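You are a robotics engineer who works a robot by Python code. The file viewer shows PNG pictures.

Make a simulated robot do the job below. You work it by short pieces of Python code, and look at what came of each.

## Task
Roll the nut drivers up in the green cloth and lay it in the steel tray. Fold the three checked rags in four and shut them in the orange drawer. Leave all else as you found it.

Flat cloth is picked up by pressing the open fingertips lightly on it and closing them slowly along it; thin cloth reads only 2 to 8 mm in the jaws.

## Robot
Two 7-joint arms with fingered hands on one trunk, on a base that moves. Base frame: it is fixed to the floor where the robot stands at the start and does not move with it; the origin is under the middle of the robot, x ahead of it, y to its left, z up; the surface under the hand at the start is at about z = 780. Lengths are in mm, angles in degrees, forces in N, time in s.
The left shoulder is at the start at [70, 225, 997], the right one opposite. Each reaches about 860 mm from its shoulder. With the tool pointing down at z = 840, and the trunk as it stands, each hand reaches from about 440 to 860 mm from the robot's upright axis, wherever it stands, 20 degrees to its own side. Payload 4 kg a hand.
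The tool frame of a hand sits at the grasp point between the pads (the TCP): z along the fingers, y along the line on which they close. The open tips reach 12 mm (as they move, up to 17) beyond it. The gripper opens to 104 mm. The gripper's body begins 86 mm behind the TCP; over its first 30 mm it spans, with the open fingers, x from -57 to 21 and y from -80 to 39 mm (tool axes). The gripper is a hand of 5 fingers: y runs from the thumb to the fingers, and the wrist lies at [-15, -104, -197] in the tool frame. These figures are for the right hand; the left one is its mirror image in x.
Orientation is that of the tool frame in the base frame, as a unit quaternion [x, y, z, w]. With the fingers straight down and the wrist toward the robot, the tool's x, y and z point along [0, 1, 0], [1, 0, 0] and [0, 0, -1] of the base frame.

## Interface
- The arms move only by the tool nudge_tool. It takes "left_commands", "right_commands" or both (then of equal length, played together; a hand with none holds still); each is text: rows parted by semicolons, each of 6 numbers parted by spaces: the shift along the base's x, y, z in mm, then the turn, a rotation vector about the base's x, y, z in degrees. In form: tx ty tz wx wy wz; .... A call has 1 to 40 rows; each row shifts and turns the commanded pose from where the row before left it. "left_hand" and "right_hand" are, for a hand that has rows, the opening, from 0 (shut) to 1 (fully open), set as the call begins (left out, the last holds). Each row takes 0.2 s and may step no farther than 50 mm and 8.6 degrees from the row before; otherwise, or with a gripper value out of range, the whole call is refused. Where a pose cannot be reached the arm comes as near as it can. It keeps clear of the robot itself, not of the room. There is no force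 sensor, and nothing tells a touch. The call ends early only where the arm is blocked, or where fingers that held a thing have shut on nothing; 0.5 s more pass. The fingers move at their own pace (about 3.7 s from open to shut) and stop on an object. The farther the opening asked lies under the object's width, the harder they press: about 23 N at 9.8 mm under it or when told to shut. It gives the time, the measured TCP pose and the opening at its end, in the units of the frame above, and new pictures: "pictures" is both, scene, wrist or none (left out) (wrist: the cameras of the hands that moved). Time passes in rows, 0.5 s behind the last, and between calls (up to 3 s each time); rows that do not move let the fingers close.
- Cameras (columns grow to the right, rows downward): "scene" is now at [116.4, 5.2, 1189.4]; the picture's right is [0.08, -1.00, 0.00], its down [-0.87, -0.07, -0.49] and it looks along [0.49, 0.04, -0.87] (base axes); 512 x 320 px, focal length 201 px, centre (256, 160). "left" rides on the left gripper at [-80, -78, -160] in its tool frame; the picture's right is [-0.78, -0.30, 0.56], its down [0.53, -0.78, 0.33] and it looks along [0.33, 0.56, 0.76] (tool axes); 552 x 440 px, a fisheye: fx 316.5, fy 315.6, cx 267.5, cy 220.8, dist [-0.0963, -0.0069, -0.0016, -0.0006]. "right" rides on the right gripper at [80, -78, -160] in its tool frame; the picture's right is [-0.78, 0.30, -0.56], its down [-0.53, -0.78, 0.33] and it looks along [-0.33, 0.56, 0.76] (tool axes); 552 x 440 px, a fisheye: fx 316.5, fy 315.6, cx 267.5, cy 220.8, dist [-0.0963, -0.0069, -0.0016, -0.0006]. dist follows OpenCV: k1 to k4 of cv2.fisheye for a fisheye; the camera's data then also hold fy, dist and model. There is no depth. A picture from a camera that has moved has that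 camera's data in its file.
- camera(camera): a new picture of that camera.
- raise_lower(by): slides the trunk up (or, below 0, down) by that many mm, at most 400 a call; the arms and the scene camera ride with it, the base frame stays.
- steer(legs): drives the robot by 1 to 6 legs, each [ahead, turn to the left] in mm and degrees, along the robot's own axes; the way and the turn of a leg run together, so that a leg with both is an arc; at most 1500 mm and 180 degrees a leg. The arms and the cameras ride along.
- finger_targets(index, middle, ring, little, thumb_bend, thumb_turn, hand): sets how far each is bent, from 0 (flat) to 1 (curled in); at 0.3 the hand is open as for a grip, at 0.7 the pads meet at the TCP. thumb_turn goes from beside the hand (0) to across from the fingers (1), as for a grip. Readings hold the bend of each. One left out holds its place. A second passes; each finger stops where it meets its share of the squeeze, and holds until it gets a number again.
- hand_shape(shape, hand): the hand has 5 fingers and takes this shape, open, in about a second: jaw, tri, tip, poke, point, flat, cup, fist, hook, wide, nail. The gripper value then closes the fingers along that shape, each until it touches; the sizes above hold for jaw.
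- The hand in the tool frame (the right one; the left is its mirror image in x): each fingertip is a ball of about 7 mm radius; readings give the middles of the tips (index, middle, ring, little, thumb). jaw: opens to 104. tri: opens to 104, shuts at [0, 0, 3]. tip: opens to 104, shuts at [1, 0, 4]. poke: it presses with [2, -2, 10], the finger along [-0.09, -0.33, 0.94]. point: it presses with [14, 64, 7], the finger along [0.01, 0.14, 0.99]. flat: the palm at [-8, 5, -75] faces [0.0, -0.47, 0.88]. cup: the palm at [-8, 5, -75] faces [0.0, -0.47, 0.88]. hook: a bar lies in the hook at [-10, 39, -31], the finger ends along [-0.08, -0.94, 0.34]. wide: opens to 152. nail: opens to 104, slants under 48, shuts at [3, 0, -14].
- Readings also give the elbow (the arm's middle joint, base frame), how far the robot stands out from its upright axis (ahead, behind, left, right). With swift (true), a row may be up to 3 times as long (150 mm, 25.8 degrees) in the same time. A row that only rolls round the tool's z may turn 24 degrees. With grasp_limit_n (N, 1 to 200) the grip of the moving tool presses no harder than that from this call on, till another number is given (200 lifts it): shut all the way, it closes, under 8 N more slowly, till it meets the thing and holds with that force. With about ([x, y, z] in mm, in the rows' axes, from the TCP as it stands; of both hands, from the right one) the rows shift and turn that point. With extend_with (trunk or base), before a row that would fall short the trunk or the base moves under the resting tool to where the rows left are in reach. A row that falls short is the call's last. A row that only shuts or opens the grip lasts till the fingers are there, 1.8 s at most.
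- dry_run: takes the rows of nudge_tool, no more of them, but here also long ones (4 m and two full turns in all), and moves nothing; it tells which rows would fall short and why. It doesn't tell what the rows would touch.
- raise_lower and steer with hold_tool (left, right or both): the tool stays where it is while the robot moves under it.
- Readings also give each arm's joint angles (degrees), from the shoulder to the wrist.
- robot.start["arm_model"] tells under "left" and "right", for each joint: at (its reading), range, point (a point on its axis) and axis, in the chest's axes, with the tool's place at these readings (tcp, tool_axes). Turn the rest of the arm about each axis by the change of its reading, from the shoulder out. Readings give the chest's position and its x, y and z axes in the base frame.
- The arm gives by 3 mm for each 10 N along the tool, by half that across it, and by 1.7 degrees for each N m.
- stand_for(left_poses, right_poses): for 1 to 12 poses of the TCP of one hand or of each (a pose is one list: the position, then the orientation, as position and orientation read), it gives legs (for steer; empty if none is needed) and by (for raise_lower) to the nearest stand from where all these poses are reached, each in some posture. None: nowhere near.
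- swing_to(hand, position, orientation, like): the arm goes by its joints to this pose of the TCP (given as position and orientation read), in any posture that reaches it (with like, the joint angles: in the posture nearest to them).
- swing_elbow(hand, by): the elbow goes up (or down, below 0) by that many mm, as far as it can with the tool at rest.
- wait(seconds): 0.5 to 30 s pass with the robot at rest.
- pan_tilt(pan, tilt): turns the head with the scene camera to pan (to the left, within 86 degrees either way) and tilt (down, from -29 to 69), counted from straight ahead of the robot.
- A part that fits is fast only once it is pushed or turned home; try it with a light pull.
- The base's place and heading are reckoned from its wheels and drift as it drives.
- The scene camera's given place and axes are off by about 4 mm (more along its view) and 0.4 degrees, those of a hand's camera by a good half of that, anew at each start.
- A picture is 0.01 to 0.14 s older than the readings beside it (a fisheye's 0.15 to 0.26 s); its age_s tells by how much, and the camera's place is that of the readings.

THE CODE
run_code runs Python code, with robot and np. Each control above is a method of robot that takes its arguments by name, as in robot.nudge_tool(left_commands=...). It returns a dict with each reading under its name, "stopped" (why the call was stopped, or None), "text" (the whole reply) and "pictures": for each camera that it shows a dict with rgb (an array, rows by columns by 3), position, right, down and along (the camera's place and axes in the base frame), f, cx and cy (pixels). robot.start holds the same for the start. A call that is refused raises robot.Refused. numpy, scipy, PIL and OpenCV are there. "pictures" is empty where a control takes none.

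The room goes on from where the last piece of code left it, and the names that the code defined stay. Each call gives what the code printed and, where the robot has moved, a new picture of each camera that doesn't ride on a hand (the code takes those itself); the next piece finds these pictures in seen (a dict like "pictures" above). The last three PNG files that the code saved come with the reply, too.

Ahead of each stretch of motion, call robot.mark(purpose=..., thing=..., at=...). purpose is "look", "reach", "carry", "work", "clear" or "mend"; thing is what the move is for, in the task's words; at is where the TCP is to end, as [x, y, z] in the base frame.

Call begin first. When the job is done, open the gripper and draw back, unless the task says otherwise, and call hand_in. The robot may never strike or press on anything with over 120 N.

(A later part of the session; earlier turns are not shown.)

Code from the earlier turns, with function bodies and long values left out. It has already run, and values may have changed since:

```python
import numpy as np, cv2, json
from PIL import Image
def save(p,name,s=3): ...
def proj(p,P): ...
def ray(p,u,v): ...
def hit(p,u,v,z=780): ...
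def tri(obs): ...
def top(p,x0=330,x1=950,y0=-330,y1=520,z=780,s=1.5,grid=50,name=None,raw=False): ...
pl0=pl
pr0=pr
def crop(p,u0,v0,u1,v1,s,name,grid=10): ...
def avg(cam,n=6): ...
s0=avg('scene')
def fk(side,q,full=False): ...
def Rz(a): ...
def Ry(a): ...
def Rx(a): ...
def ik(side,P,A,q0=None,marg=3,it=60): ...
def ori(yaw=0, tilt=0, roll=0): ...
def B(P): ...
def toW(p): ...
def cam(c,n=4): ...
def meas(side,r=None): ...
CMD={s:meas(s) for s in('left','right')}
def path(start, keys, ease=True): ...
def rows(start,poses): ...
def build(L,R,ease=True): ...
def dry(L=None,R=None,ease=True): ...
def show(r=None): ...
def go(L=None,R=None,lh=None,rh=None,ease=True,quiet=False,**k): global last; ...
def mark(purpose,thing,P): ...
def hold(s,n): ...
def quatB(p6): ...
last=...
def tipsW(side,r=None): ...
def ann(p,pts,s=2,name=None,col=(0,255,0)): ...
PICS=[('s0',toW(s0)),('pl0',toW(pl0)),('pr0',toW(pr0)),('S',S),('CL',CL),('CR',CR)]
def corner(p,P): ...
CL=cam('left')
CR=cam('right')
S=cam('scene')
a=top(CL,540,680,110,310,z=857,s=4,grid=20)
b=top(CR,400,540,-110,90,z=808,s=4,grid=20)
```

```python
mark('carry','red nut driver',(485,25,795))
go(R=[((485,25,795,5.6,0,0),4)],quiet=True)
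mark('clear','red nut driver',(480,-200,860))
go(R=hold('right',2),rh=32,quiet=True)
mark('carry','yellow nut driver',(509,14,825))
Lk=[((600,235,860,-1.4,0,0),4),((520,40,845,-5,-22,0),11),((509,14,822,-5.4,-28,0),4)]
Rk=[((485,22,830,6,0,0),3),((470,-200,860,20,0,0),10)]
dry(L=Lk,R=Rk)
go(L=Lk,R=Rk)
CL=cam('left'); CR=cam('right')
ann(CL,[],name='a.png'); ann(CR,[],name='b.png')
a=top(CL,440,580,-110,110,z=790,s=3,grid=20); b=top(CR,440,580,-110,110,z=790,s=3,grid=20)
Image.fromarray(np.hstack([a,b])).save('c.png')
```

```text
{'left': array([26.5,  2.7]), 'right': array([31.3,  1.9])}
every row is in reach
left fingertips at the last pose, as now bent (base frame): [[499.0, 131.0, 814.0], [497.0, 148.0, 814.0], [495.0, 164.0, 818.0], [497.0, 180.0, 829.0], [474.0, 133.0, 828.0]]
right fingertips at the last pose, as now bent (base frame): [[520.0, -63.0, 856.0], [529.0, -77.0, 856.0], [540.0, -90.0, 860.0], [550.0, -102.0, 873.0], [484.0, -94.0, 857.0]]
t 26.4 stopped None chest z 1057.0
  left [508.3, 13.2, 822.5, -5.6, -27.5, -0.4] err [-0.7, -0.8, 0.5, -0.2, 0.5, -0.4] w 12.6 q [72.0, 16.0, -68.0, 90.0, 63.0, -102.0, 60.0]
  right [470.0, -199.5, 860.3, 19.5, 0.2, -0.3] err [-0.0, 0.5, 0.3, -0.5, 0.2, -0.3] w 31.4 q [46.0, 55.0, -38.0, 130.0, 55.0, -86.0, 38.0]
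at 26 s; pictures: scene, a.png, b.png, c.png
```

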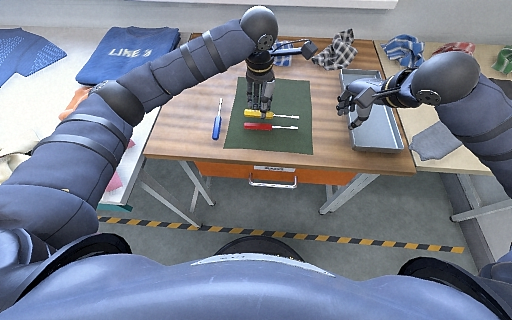

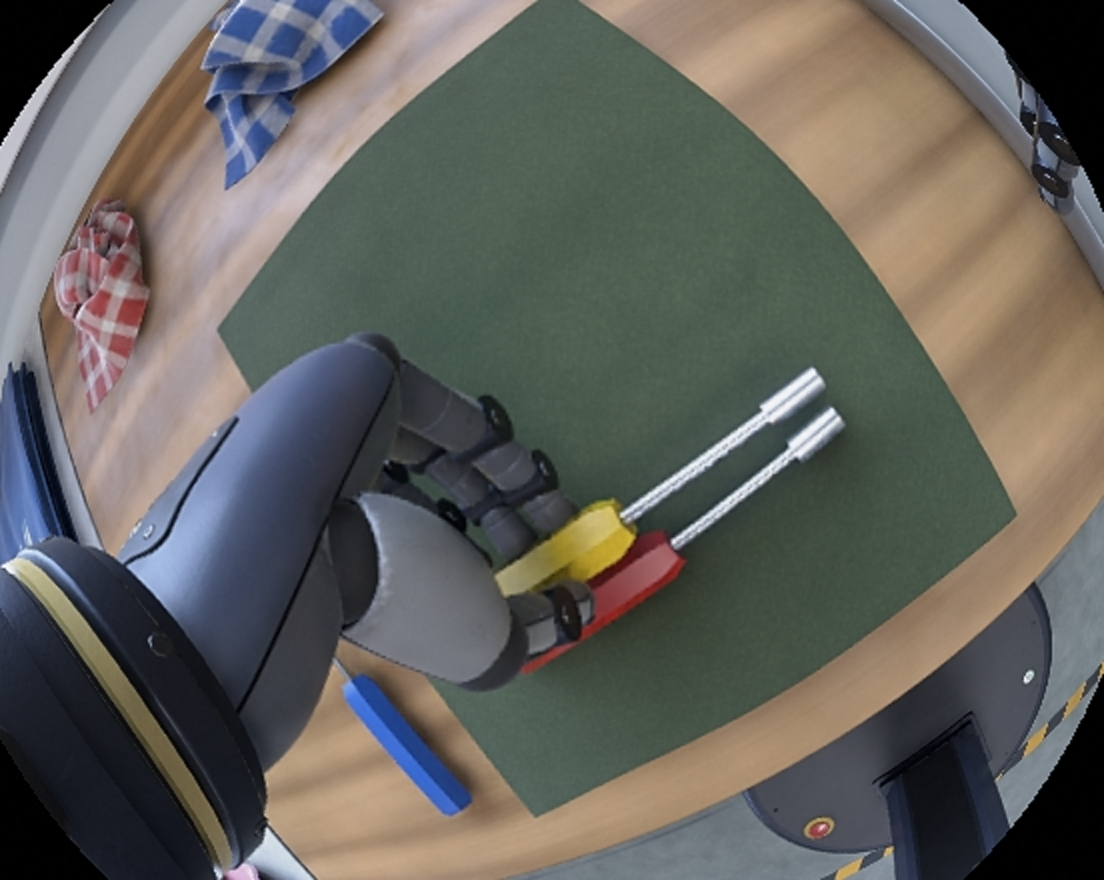

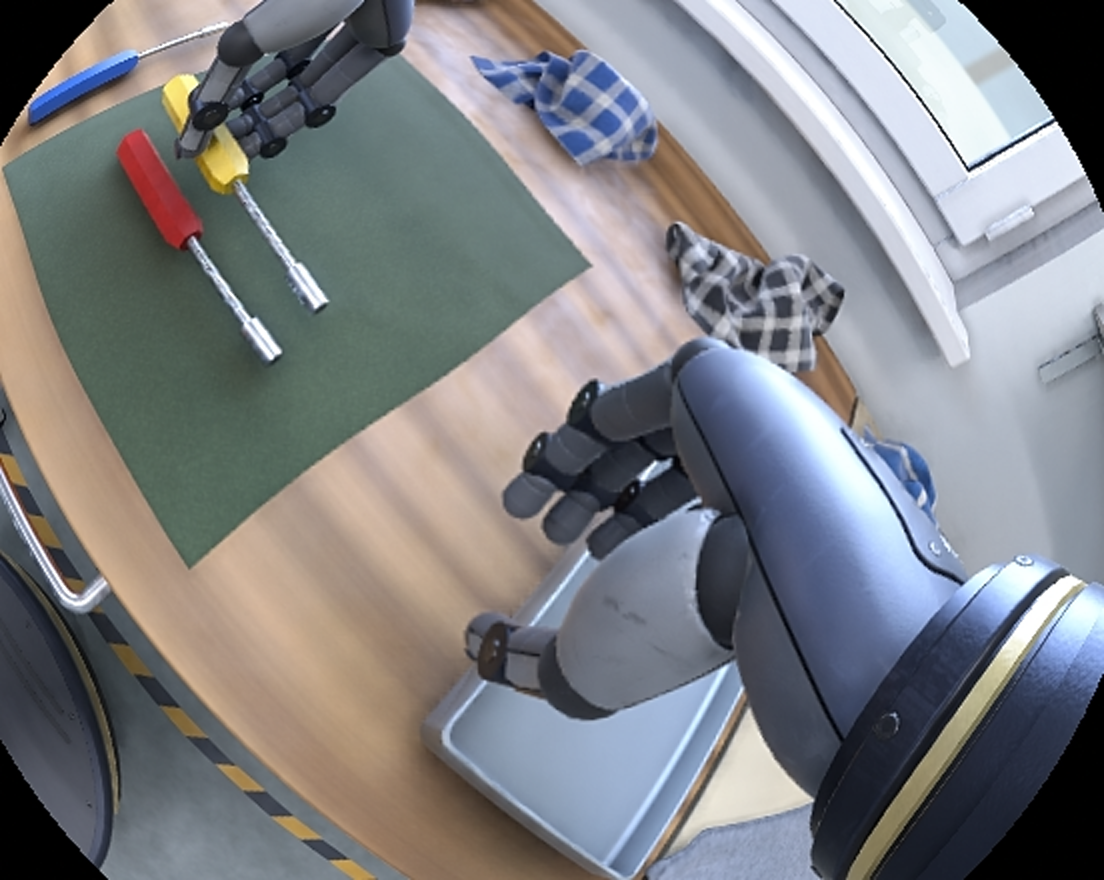

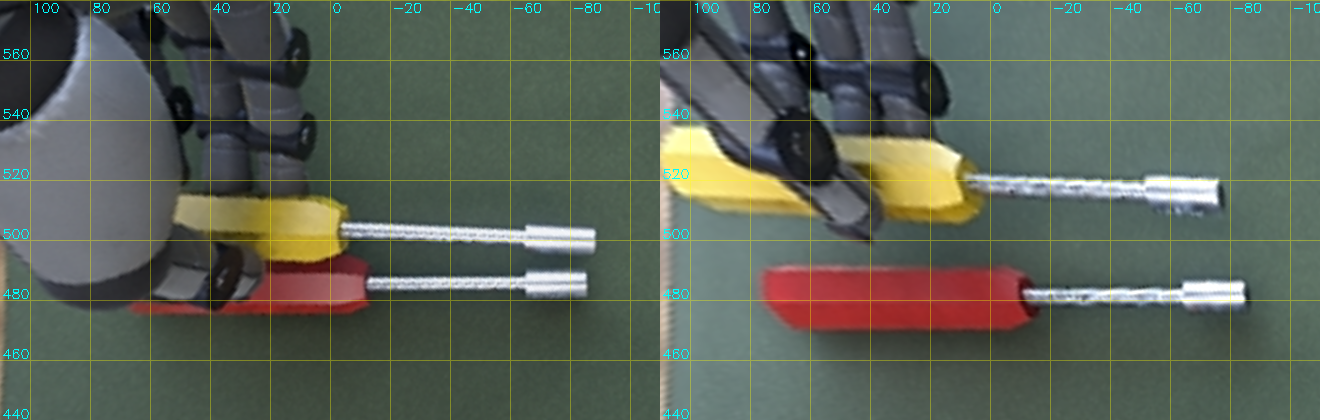

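```python
mark('carry','yellow nut driver',(508,14,802))
go(L=[((508,14,802,-4.5,-28,0),4)],quiet=True)
go(L=hold('left',2),lh=26,quiet=True)
mark('reach','blue nut driver',(482,149.5,830))
Lk=[((512,14,832,-5,-26,0),3),((490,120,850,-70,-4,0),10),((484,149.5,830,-88.1,0,0),4)]
dry(L=Lk)
go(L=Lk,lh=38)
CL=cam('left'); CR=cam('right')
ann(CL,[(484,149.5,789)],name='a.png'); ann(CR,[],name='b.png')
a=top(CL,420,600,-110,190,z=789,s=2.5,grid=20); b=top(CR,420,600,-110,190,z=789,s=2.5,grid=20)
Image.fromarray(np.hstack([a,b])).save('c.png')
```

```text
{'left': array([14.5,  9. ])}
every row is in reach
left fingertips at the last pose, as now bent (base frame): [[433.0, 241.0, 827.0], [449.0, 245.0, 827.0], [465.0, 250.0, 831.0], [480.0, 251.0, 843.0], [427.0, 282.0, 828.0]]
Traceback (most recent call last):
  File "code14", line 8, in <module>
    go(L=Lk,lh=38)
    ~~^^^^^^^^^^^^
  File "code7", line 49, in go
    last=robot.nudge_tool(**kw,**k)
Refused: row 9 steps farther than a row can; nothing moved
at 29 s; pictures: scene
```

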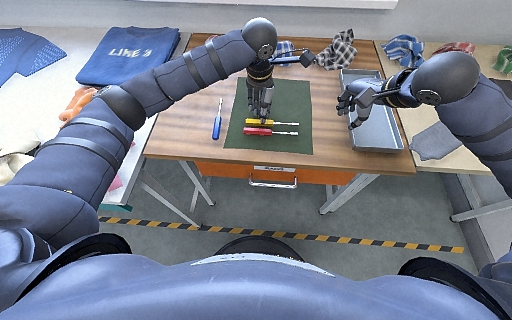

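```python
_build=build
def build(L,R,ease=True):
    f=1.0
    for it in range(12):
        sc=lambda K:K if K is None or isinstance(K,np.ndarray) else [(k[0],int(round(k[1]*f))) for k in K]
        ps,kw,mxs=_build(sc(L),sc(R),ease)
        if all(m[0]<49.5 and m[1]<8.5 for m in mxs.values()): break
        f*=1.08
    return ps,kw,mxs
go(L=Lk,lh=38)
CL=cam('left'); CR=cam('right')
ann(CL,[(484,149.5,789)],name='a.png'); ann(CR,[],name='b.png')
a=top(CL,420,600,-110,190,z=789,s=2.5,grid=20); b=top(CR,420,600,-110,190,z=789,s=2.5,grid=20)
Image.fromarray(np.hstack([a,b])).save('c.png')
```

```text
t 33.0 stopped None chest z 1057.7
  left [483.2, 149.3, 830.9, -88.1, 0.1, -0.0] err [-0.8, -0.2, 0.9, -0.0, 0.1, -0.0] w 38.1 q [59.0, 48.0, -54.0, 104.0, 97.0, -78.0, -41.0]
  right [469.9, -199.5, 860.2, 19.5, 0.2, -0.3] err [-0.1, 0.5, 0.2, -0.5, 0.2, -0.3] w 31.4 q [46.0, 55.0, -38.0, 130.0, 55.0, -86.0, 38.0]
at 33 s; pictures: scene, a.png, b.png, c.png
```

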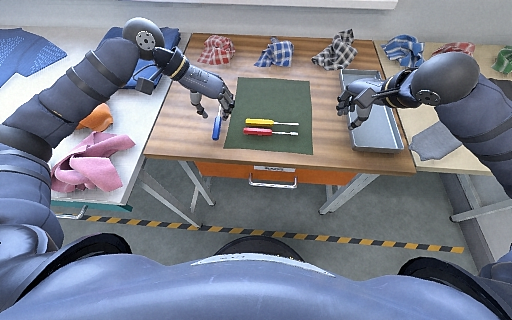

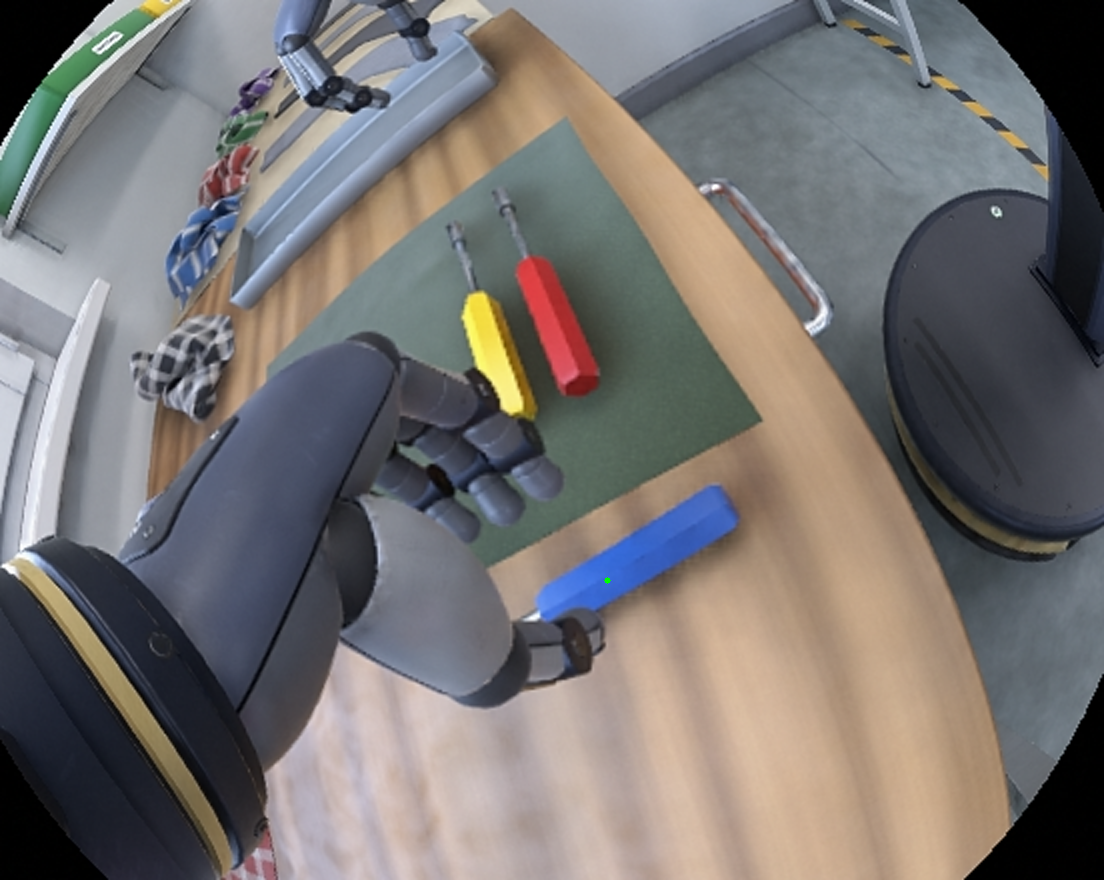

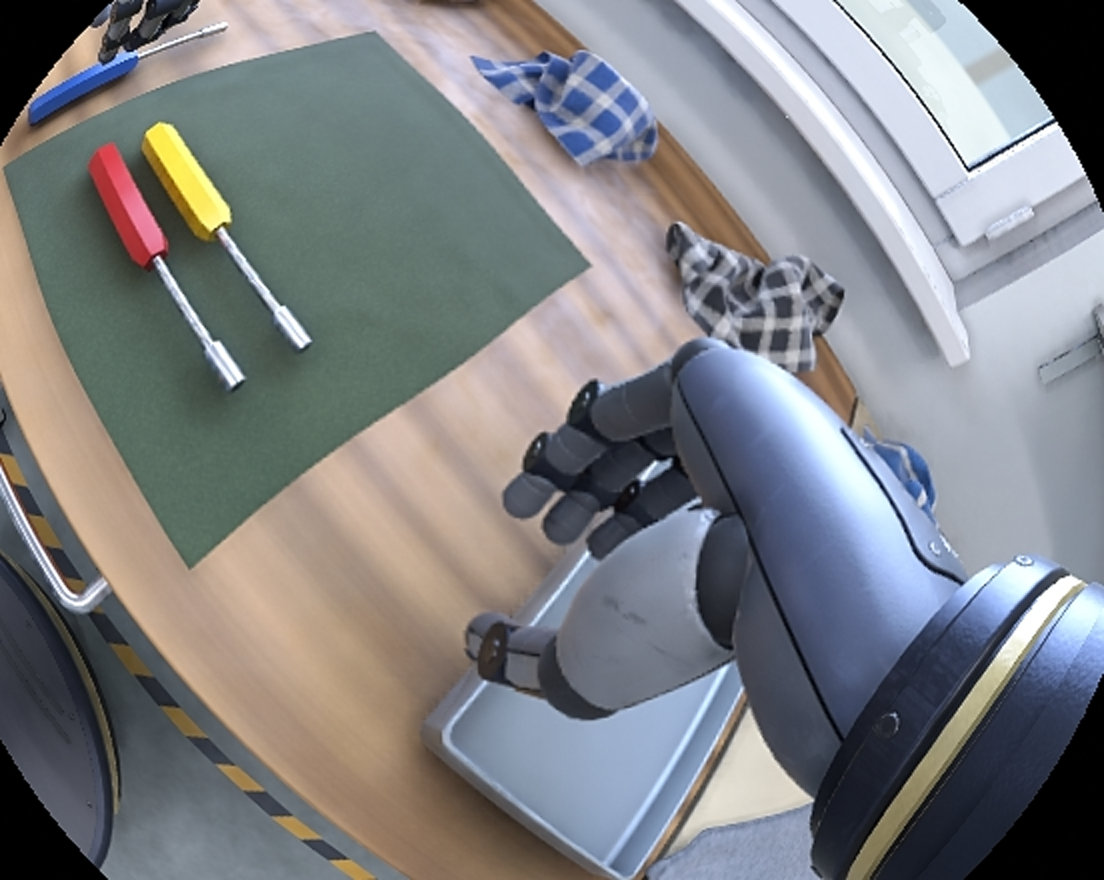

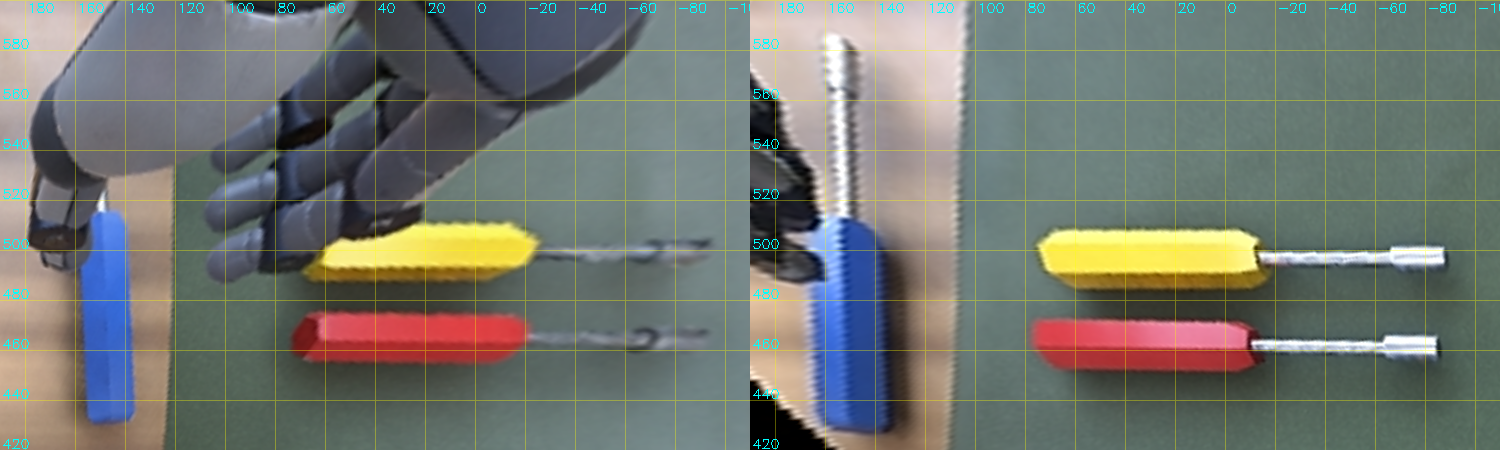

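```python
mark('reach','blue nut driver',(492,149,793))
go(L=[((492,149,792.5,-88.1,0,0),5)],quiet=True)
go(L=hold('left',4),lh=0,grasp_limit_n=12)
mark('carry','blue nut driver',(481,-40,822))
go(L=[((490,145,835,-84,0,0),4),((484,-10,840,-12,0,0),11),((481,-40,824,0,0,0),4)])
CL=cam('left'); CR=cam('right')
ann(CL,[],name='a.png'); ann(CR,[],name='b.png')
a=top(CL,420,560,-120,100,z=820,s=3,grid=20); b=top(CR,420,560,-120,100,z=820,s=3,grid=20)
Image.fromarray(np.hstack([a,b])).save('c.png')
print(last['left_fingertips'])
```

```text
t 36.6 stopped None chest z 1057.7
  left [491.4, 148.4, 793.6, -88.0, 0.1, -0.0] err [-0.6, -0.6, 1.1, 0.1, 0.1, -0.0] w 15.5 q [56.0, 47.0, -55.0, 101.0, 94.0, -75.0, -44.0]
  right [469.9, -199.5, 860.2, 19.5, 0.2, -0.3] err [-0.1, 0.5, 0.2, -0.5, 0.2, -0.3] w 31.4 q [46.0, 55.0, -38.0, 130.0, 55.0, -86.0, 38.0]
t 40.9 stopped None chest z 1056.6
  left [481.0, -40.5, 825.0, -0.1, 0.3, 0.2] err [-0.0, -0.5, 1.0, -0.1, 0.3, 0.2] w 14.4 q [67.0, 11.0, -74.0, 111.0, 33.0, -106.0, 81.0]
  right [470.0, -199.6, 860.3, 19.5, 0.2, -0.3] err [-0.0, 0.4, 0.3, -0.5, 0.2, -0.3] w 31.4 q [46.0, 55.0, -38.0, 130.0, 55.0, -86.0, 38.0]
[[-6.1, 13.1, 3.2], [10.2, 14.7, 4.6], [27.7, 7.4, 0.4], [42.9, 9.9, -12.4], [1.5, -16.8, 4.0]]
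at 41 s; pictures: scene, a.png, b.png, c.png
```

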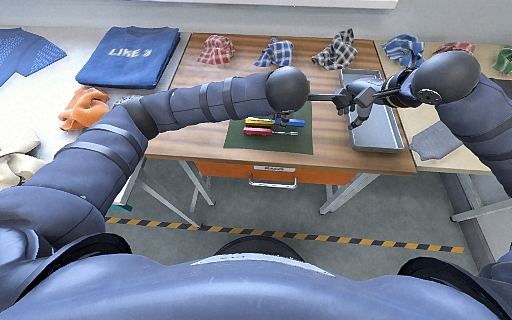

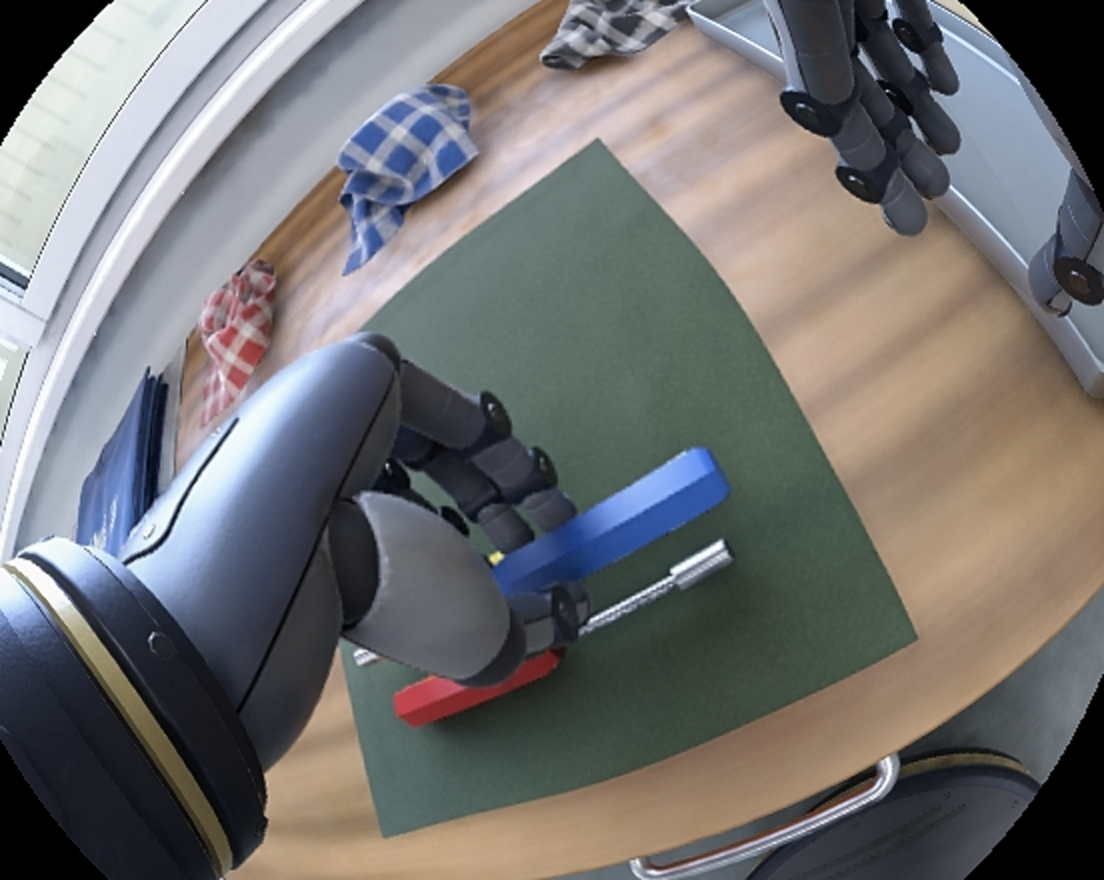

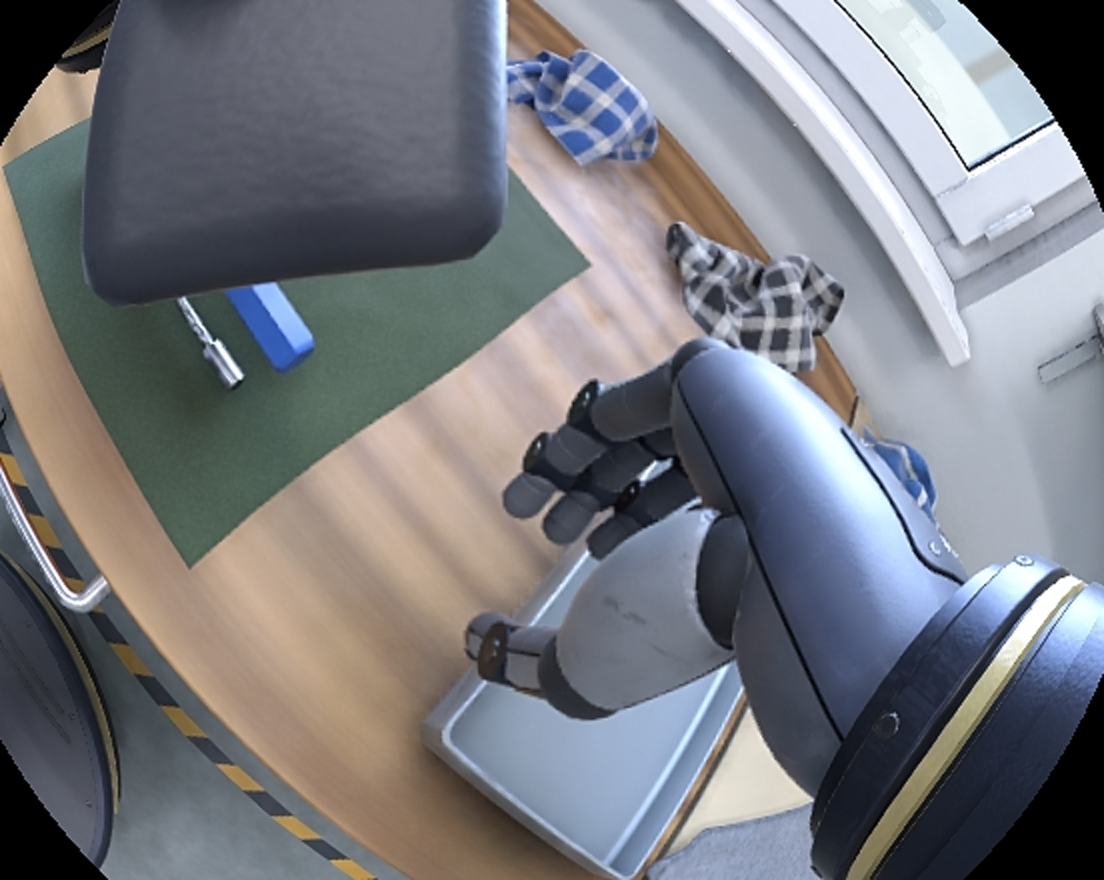

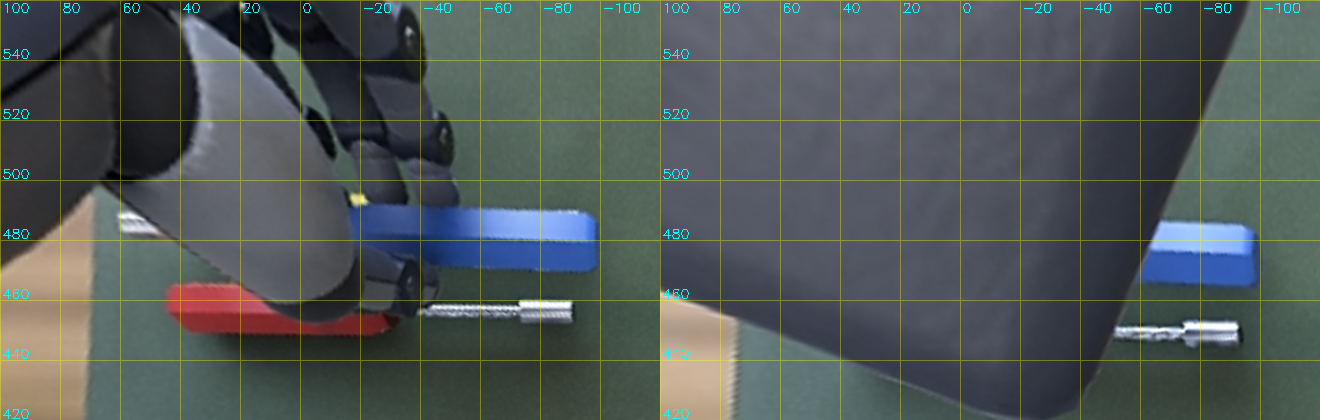

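```python
def camP(side,p6): return np.array(p6[:3])+ori(*p6[3:])@np.array([-80 if side=='left' else 80,-78,-160])
def wristP(side,p6): return np.array(p6[:3])+ori(*p6[3:])@np.array([15 if side=='left' else -15,-104,-197])
def spheres(side,p6):
    sg=-1 if side=='left' else 1
    L=[((80,-78,-160),28),((80,-88,-172),26),((40,-95,-170),12),((-15,-104,-197),48),((-15,-65,-145),42),((-15,-30,-100),42),((-15,10,-70),40),((-15,20,-35),36),((0,-40,-50),22)]
    A=ori(*p6[3:]); return np.array([np.array(p6[:3])+A@np.array([sg*c[0],c[1],c[2]]) for c,r in L]),np.array([r for c,r in L])
def clearance(L=None,R=None):
    ps,kw,mxs=build(L,R); n=len(next(iter(ps.values()))); out=[]
    for i in range(n):
        a,ra=spheres('left',ps['left'][i] if 'left' in ps else CMD['left']); b,rb=spheres('right',ps['right'][i] if 'right' in ps else CMD['right'])
        out.append((np.linalg.norm(a[:,None]-b[None],axis=2)-ra[:,None]-rb[None]).min())
    return np.round(out).astype(int).tolist()
mark('carry','blue nut driver',(481.5,-40,804))
go(L=[((481.5,-40,804,2,0,0),4)],quiet=True)
go(L=hold('left',2),lh=24,quiet=True)
mark('reach','green cloth, near corners',(436,92,825))
Lk=[((481,-30,828,-2,0,0),3),((436,92,825,-10,1,0),10)]
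Rk=[(CMD['right'],4),((430,-101,825,8,1,0),9)]
print(clearance(Lk,Rk)); dry(Lk,Rk)
```

```text
[1, -3, -1, 6, 12, 16, 17, 16, 14, 10, 7, 5, 4]
{'left': array([17.3,  1.5]), 'right': array([17.7,  1.9])}
every row is in reach
left fingertips at the last pose, as now bent (base frame): [[419.0, 189.0, 822.0], [418.0, 206.0, 822.0], [417.0, 222.0, 826.0], [419.0, 237.0, 838.0], [380.0, 192.0, 823.0]]
right fingertips at the last pose, as now bent (base frame): [[461.0, 20.0, 822.0], [467.0, 4.0, 822.0], [474.0, -11.0, 826.0], [481.0, -24.0, 839.0], [419.0, -3.0, 822.0]]
at 43 s; pictures: scene
```

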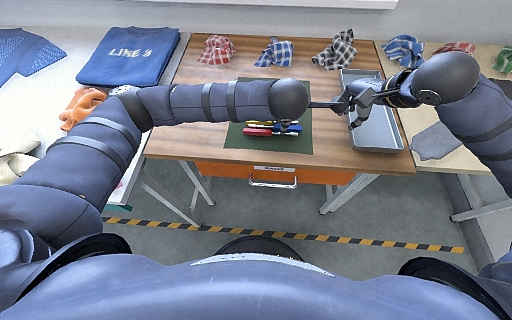

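```python
Lk=[((481,-28,826,-5,0,0),3),((435,96,820,-15,1,0),10)]
Rk=[((470,-200,868,20,0,0),4),((429,-107,820,14,1,0),9)]
print(clearance(Lk,Rk)); dry(Lk,Rk)
go(L=Lk,R=Rk,lh=36,rh=36)
CL=cam('left'); CR=cam('right')
ann(CL,[],name='a.png'); ann(CR,[],name='b.png')
a=top(CL,380,540,-140,140,z=781,s=2.6,grid=20); b=top(CR,380,540,-140,140,z=781,s=2.6,grid=20)
Image.fromarray(np.hstack([a,b])).save('c.png')
print(tipsW('left').round(1),tipsW('right').round(1))
```

```text
[3, 3, 7, 16, 24, 30, 33, 34, 34, 33, 33, 32, 33]
{'left': array([17.4,  2.8]), 'right': array([17.7,  1. ])}
every row is in reach
left fingertips at the last pose, as now bent (base frame): [[417.0, 191.0, 818.0], [417.0, 208.0, 818.0], [417.0, 224.0, 822.0], [420.0, 239.0, 834.0], [378.0, 198.0, 818.0]]
right fingertips at the last pose, as now bent (base frame): [[459.0, 16.0, 816.0], [467.0, 1.0, 817.0], [476.0, -14.0, 821.0], [485.0, -26.0, 834.0], [421.0, -11.0, 817.0]]
t 46.4 stopped None chest z 1056.5
  left [434.3, 95.6, 821.4, -15.0, 1.2, -0.2] err [-0.7, -0.4, 1.4, 0.0, 0.2, -0.2] w 35.5 q [68.0, 45.0, -76.0, 135.0, 42.0, -87.0, 71.0]
  right [428.5, -106.6, 819.9, 14.2, 0.8, -0.3] err [-0.5, 0.4, -0.1, 0.2, -0.2, -0.3] w 35.1 q [45.0, 39.0, -52.0, 137.0, 35.0, -100.0, 56.0]
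[[457.2  83.  817.4]
 [461.5 100.3 818.1]
 [466.8 115.  821.9]
 [471.5 129.9 833.8]
 [409.5 103.  817.8]] [[ 452.3  -94.3  816.6]
 [ 455.8 -111.5  816. ]
 [ 460.7 -126.6  820. ]
 [ 466.1 -141.5  833.9]
 [ 403.5 -112.7  816.3]]
at 46 s; pictures: scene, a.png, b.png, c.png
```

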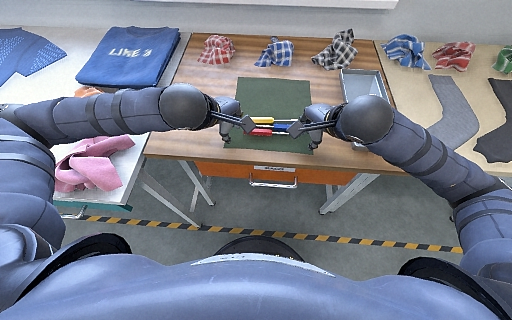

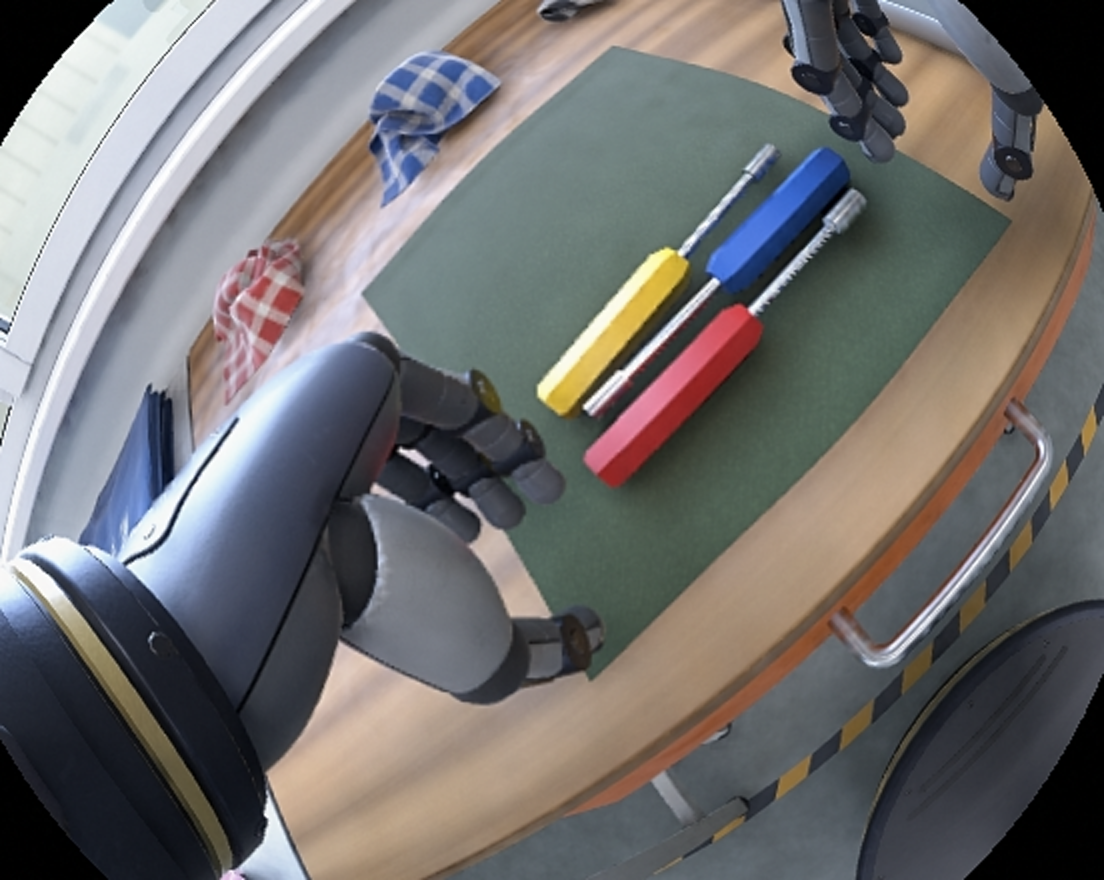

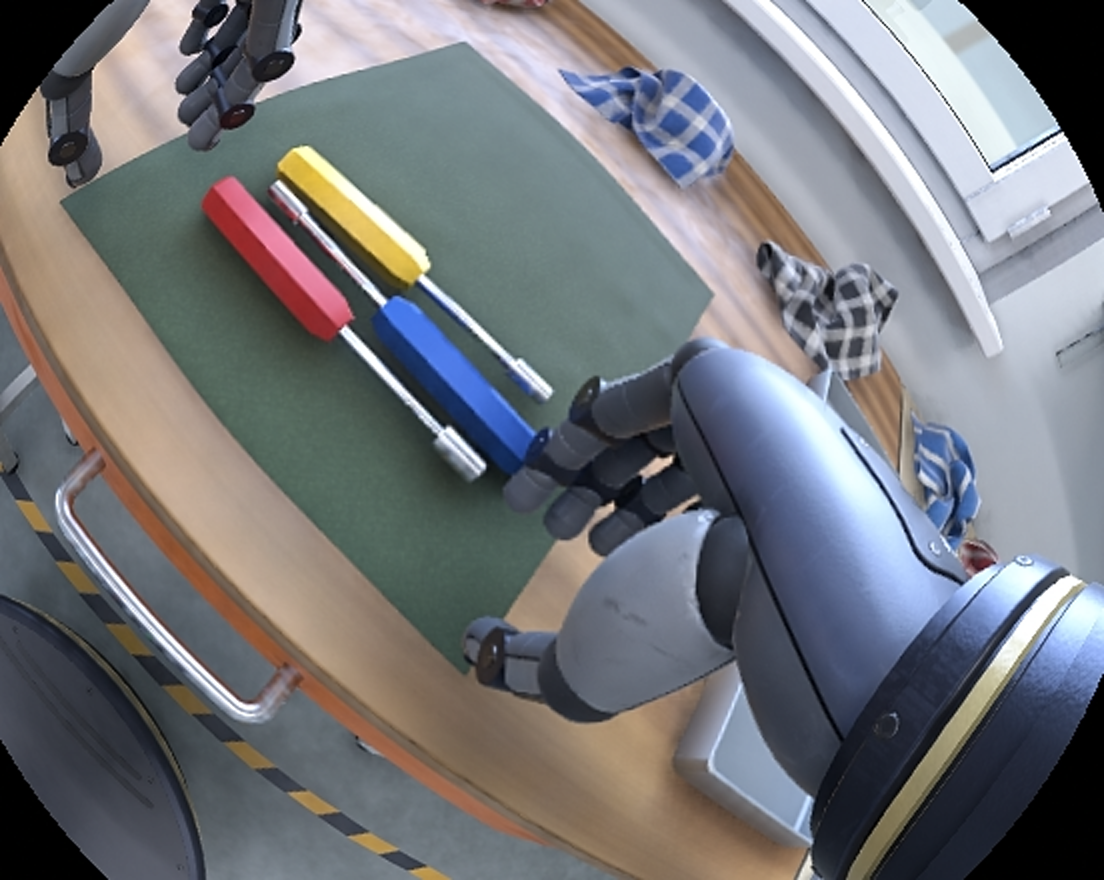

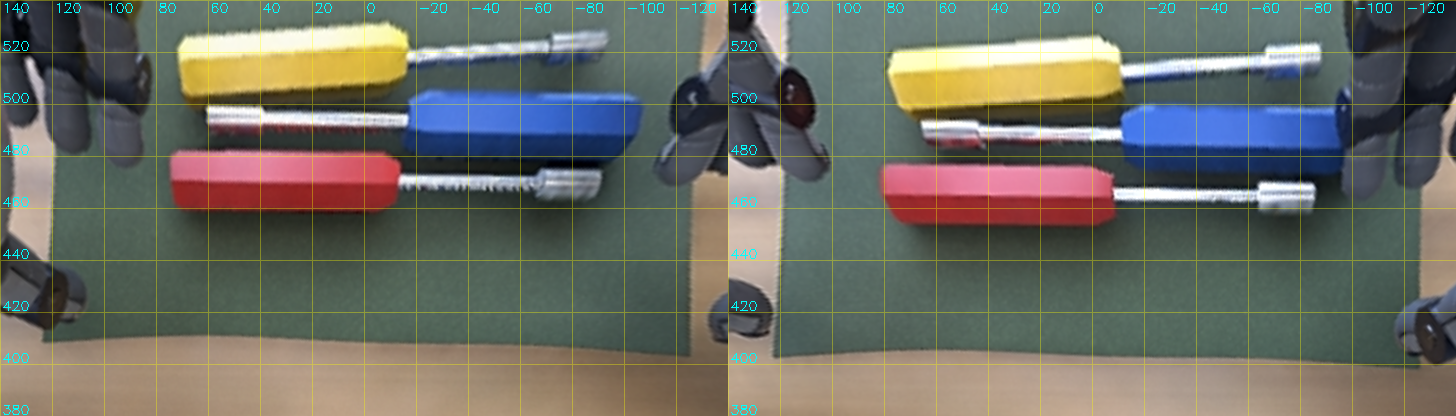

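```python
H1=(CL,CR)
mark('reach','green cloth, near corners',(436,96,790))
go(L=[((436.5,97,789,-15,1,0),5)],R=[((431.5,-107,790,14,1,0),5)])
print(tipsW('left').round(1),tipsW('right').round(1))
go(L=hold('left',7),R=hold('right',7),lh=0,rh=0,grasp_limit_n=15)
print(last['left_fingertips'],last['right_fingertips'])
mark('work','green cloth, flap over the drivers',(450,96,820))
go(L=[((445,97,815,-15,1,0),5)],R=[((440,-107,815,14,1,0),5)])
CL=cam('left'); CR=cam('right')
ann(CL,[],name='a.png'); ann(CR,[],name='b.png')
```

```text
t 47.7 stopped None chest z 1057.4
  left [435.3, 96.1, 792.6, -15.0, 1.2, -0.2] err [-1.2, -0.9, 3.6, 0.0, 0.2, -0.2] w 36.3 q [65.0, 45.0, -79.0, 134.0, 36.0, -84.0, 70.0]
  right [431.1, -106.3, 792.7, 14.2, 0.8, -0.3] err [-0.4, 0.7, 2.7, 0.2, -0.2, -0.3] w 35.9 q [42.0, 40.0, -54.0, 135.0, 30.0, -95.0, 56.0]
[[458.2  83.5 788.6]
 [462.5 100.8 789.3]
 [467.8 115.5 793.1]
 [472.4 130.4 805. ]
 [410.4 103.5 789. ]] [[ 454.8  -94.   789.4]
 [ 458.4 -111.2  788.8]
 [ 463.2 -126.3  792.8]
 [ 468.6 -141.2  806.7]
 [ 406.  -112.4  789.1]]
t 51.5 stopped None chest z 1057.1
  left [435.4, 95.6, 792.2, -15.0, 1.5, -0.3] err [-1.1, -1.4, 3.2, 0.0, 0.5, -0.3] w 0.0 q [64.0, 45.0, -79.0, 134.0, 36.0, -84.0, 71.0]
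  right [430.8, -106.4, 792.3, 14.2, 0.9, -0.2] err [-0.7, 0.6, 2.3, 0.2, -0.1, -0.2] w 0.0 q [42.0, 40.0, -54.0, 136.0, 30.0, -94.0, 56.0]
[[-3.5, 5.3, 5.5], [9.7, -1.3, 3.4], [27.0, -0.1, 0.4], [43.3, 1.2, -12.1], [-0.1, -2.9, 3.1]] [[2.4, 4.4, 4.1], [-10.9, -0.5, 3.3], [-26.5, -0.7, 0.9], [-43.3, 2.7, -12.0], [-1.1, -3.4, 2.8]]
t 53.3 stopped None chest z 1056.3
  left [443.7, 96.5, 816.1, -15.0, 1.2, -0.2] err [-1.3, -0.5, 1.1, 0.0, 0.2, -0.2] w 0.0 q [68.0, 45.0, -77.0, 133.0, 41.0, -85.0, 70.0]
  right [439.3, -107.1, 815.2, 14.2, 0.8, -0.3] err [-0.7, -0.1, 0.2, 0.2, -0.2, -0.3] w 0.0 q [46.0, 39.0, -52.0, 135.0, 35.0, -98.0, 55.0]
at 56 s; pictures: scene, a.png, b.png
```

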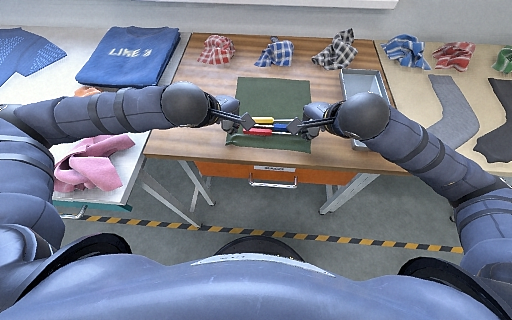

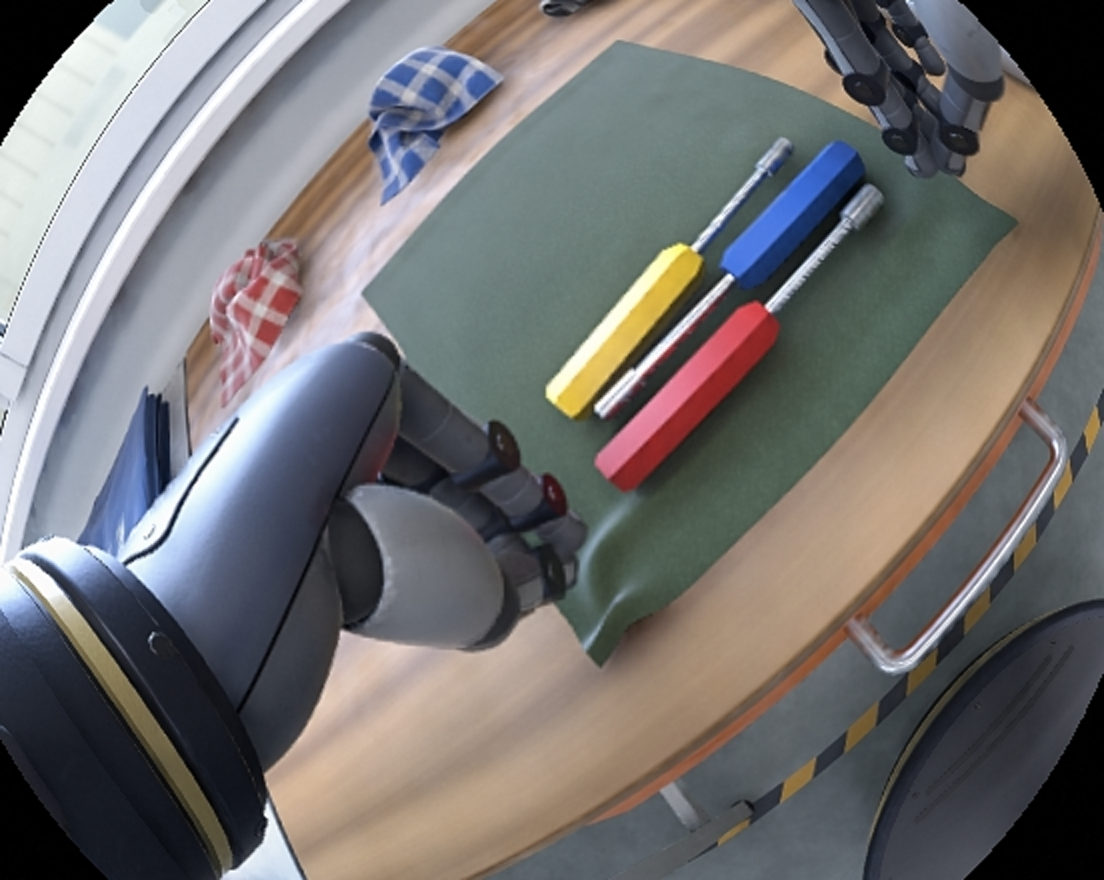

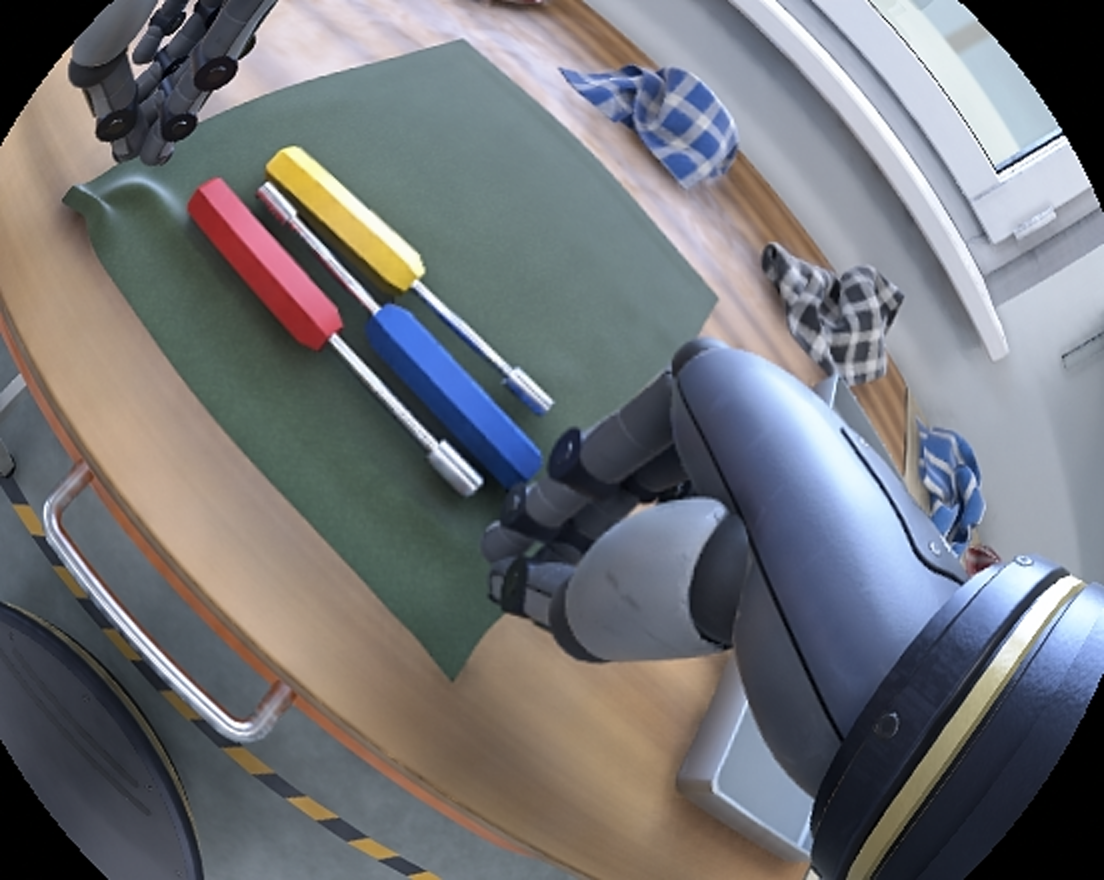

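```python
a=top(CL,380,540,-140,140,z=781,s=2.6,grid=20); b=top(CR,380,540,-140,140,z=781,s=2.6,grid=20)
Image.fromarray(np.hstack([a,b])).save('c.png')
a=crop(CL,240,200,380,350,5,None); b=crop(CR,10,30,150,180,5,None)
Image.fromarray(np.hstack([a,b])).save('a.png')
a=crop(CL,400,30,540,180,5,None); b=crop(CR,170,210,310,360,5,None)
Image.fromarray(np.hstack([a,b])).save('b.png')
```

```text
at 56 s; pictures: c.png, a.png, b.png
```

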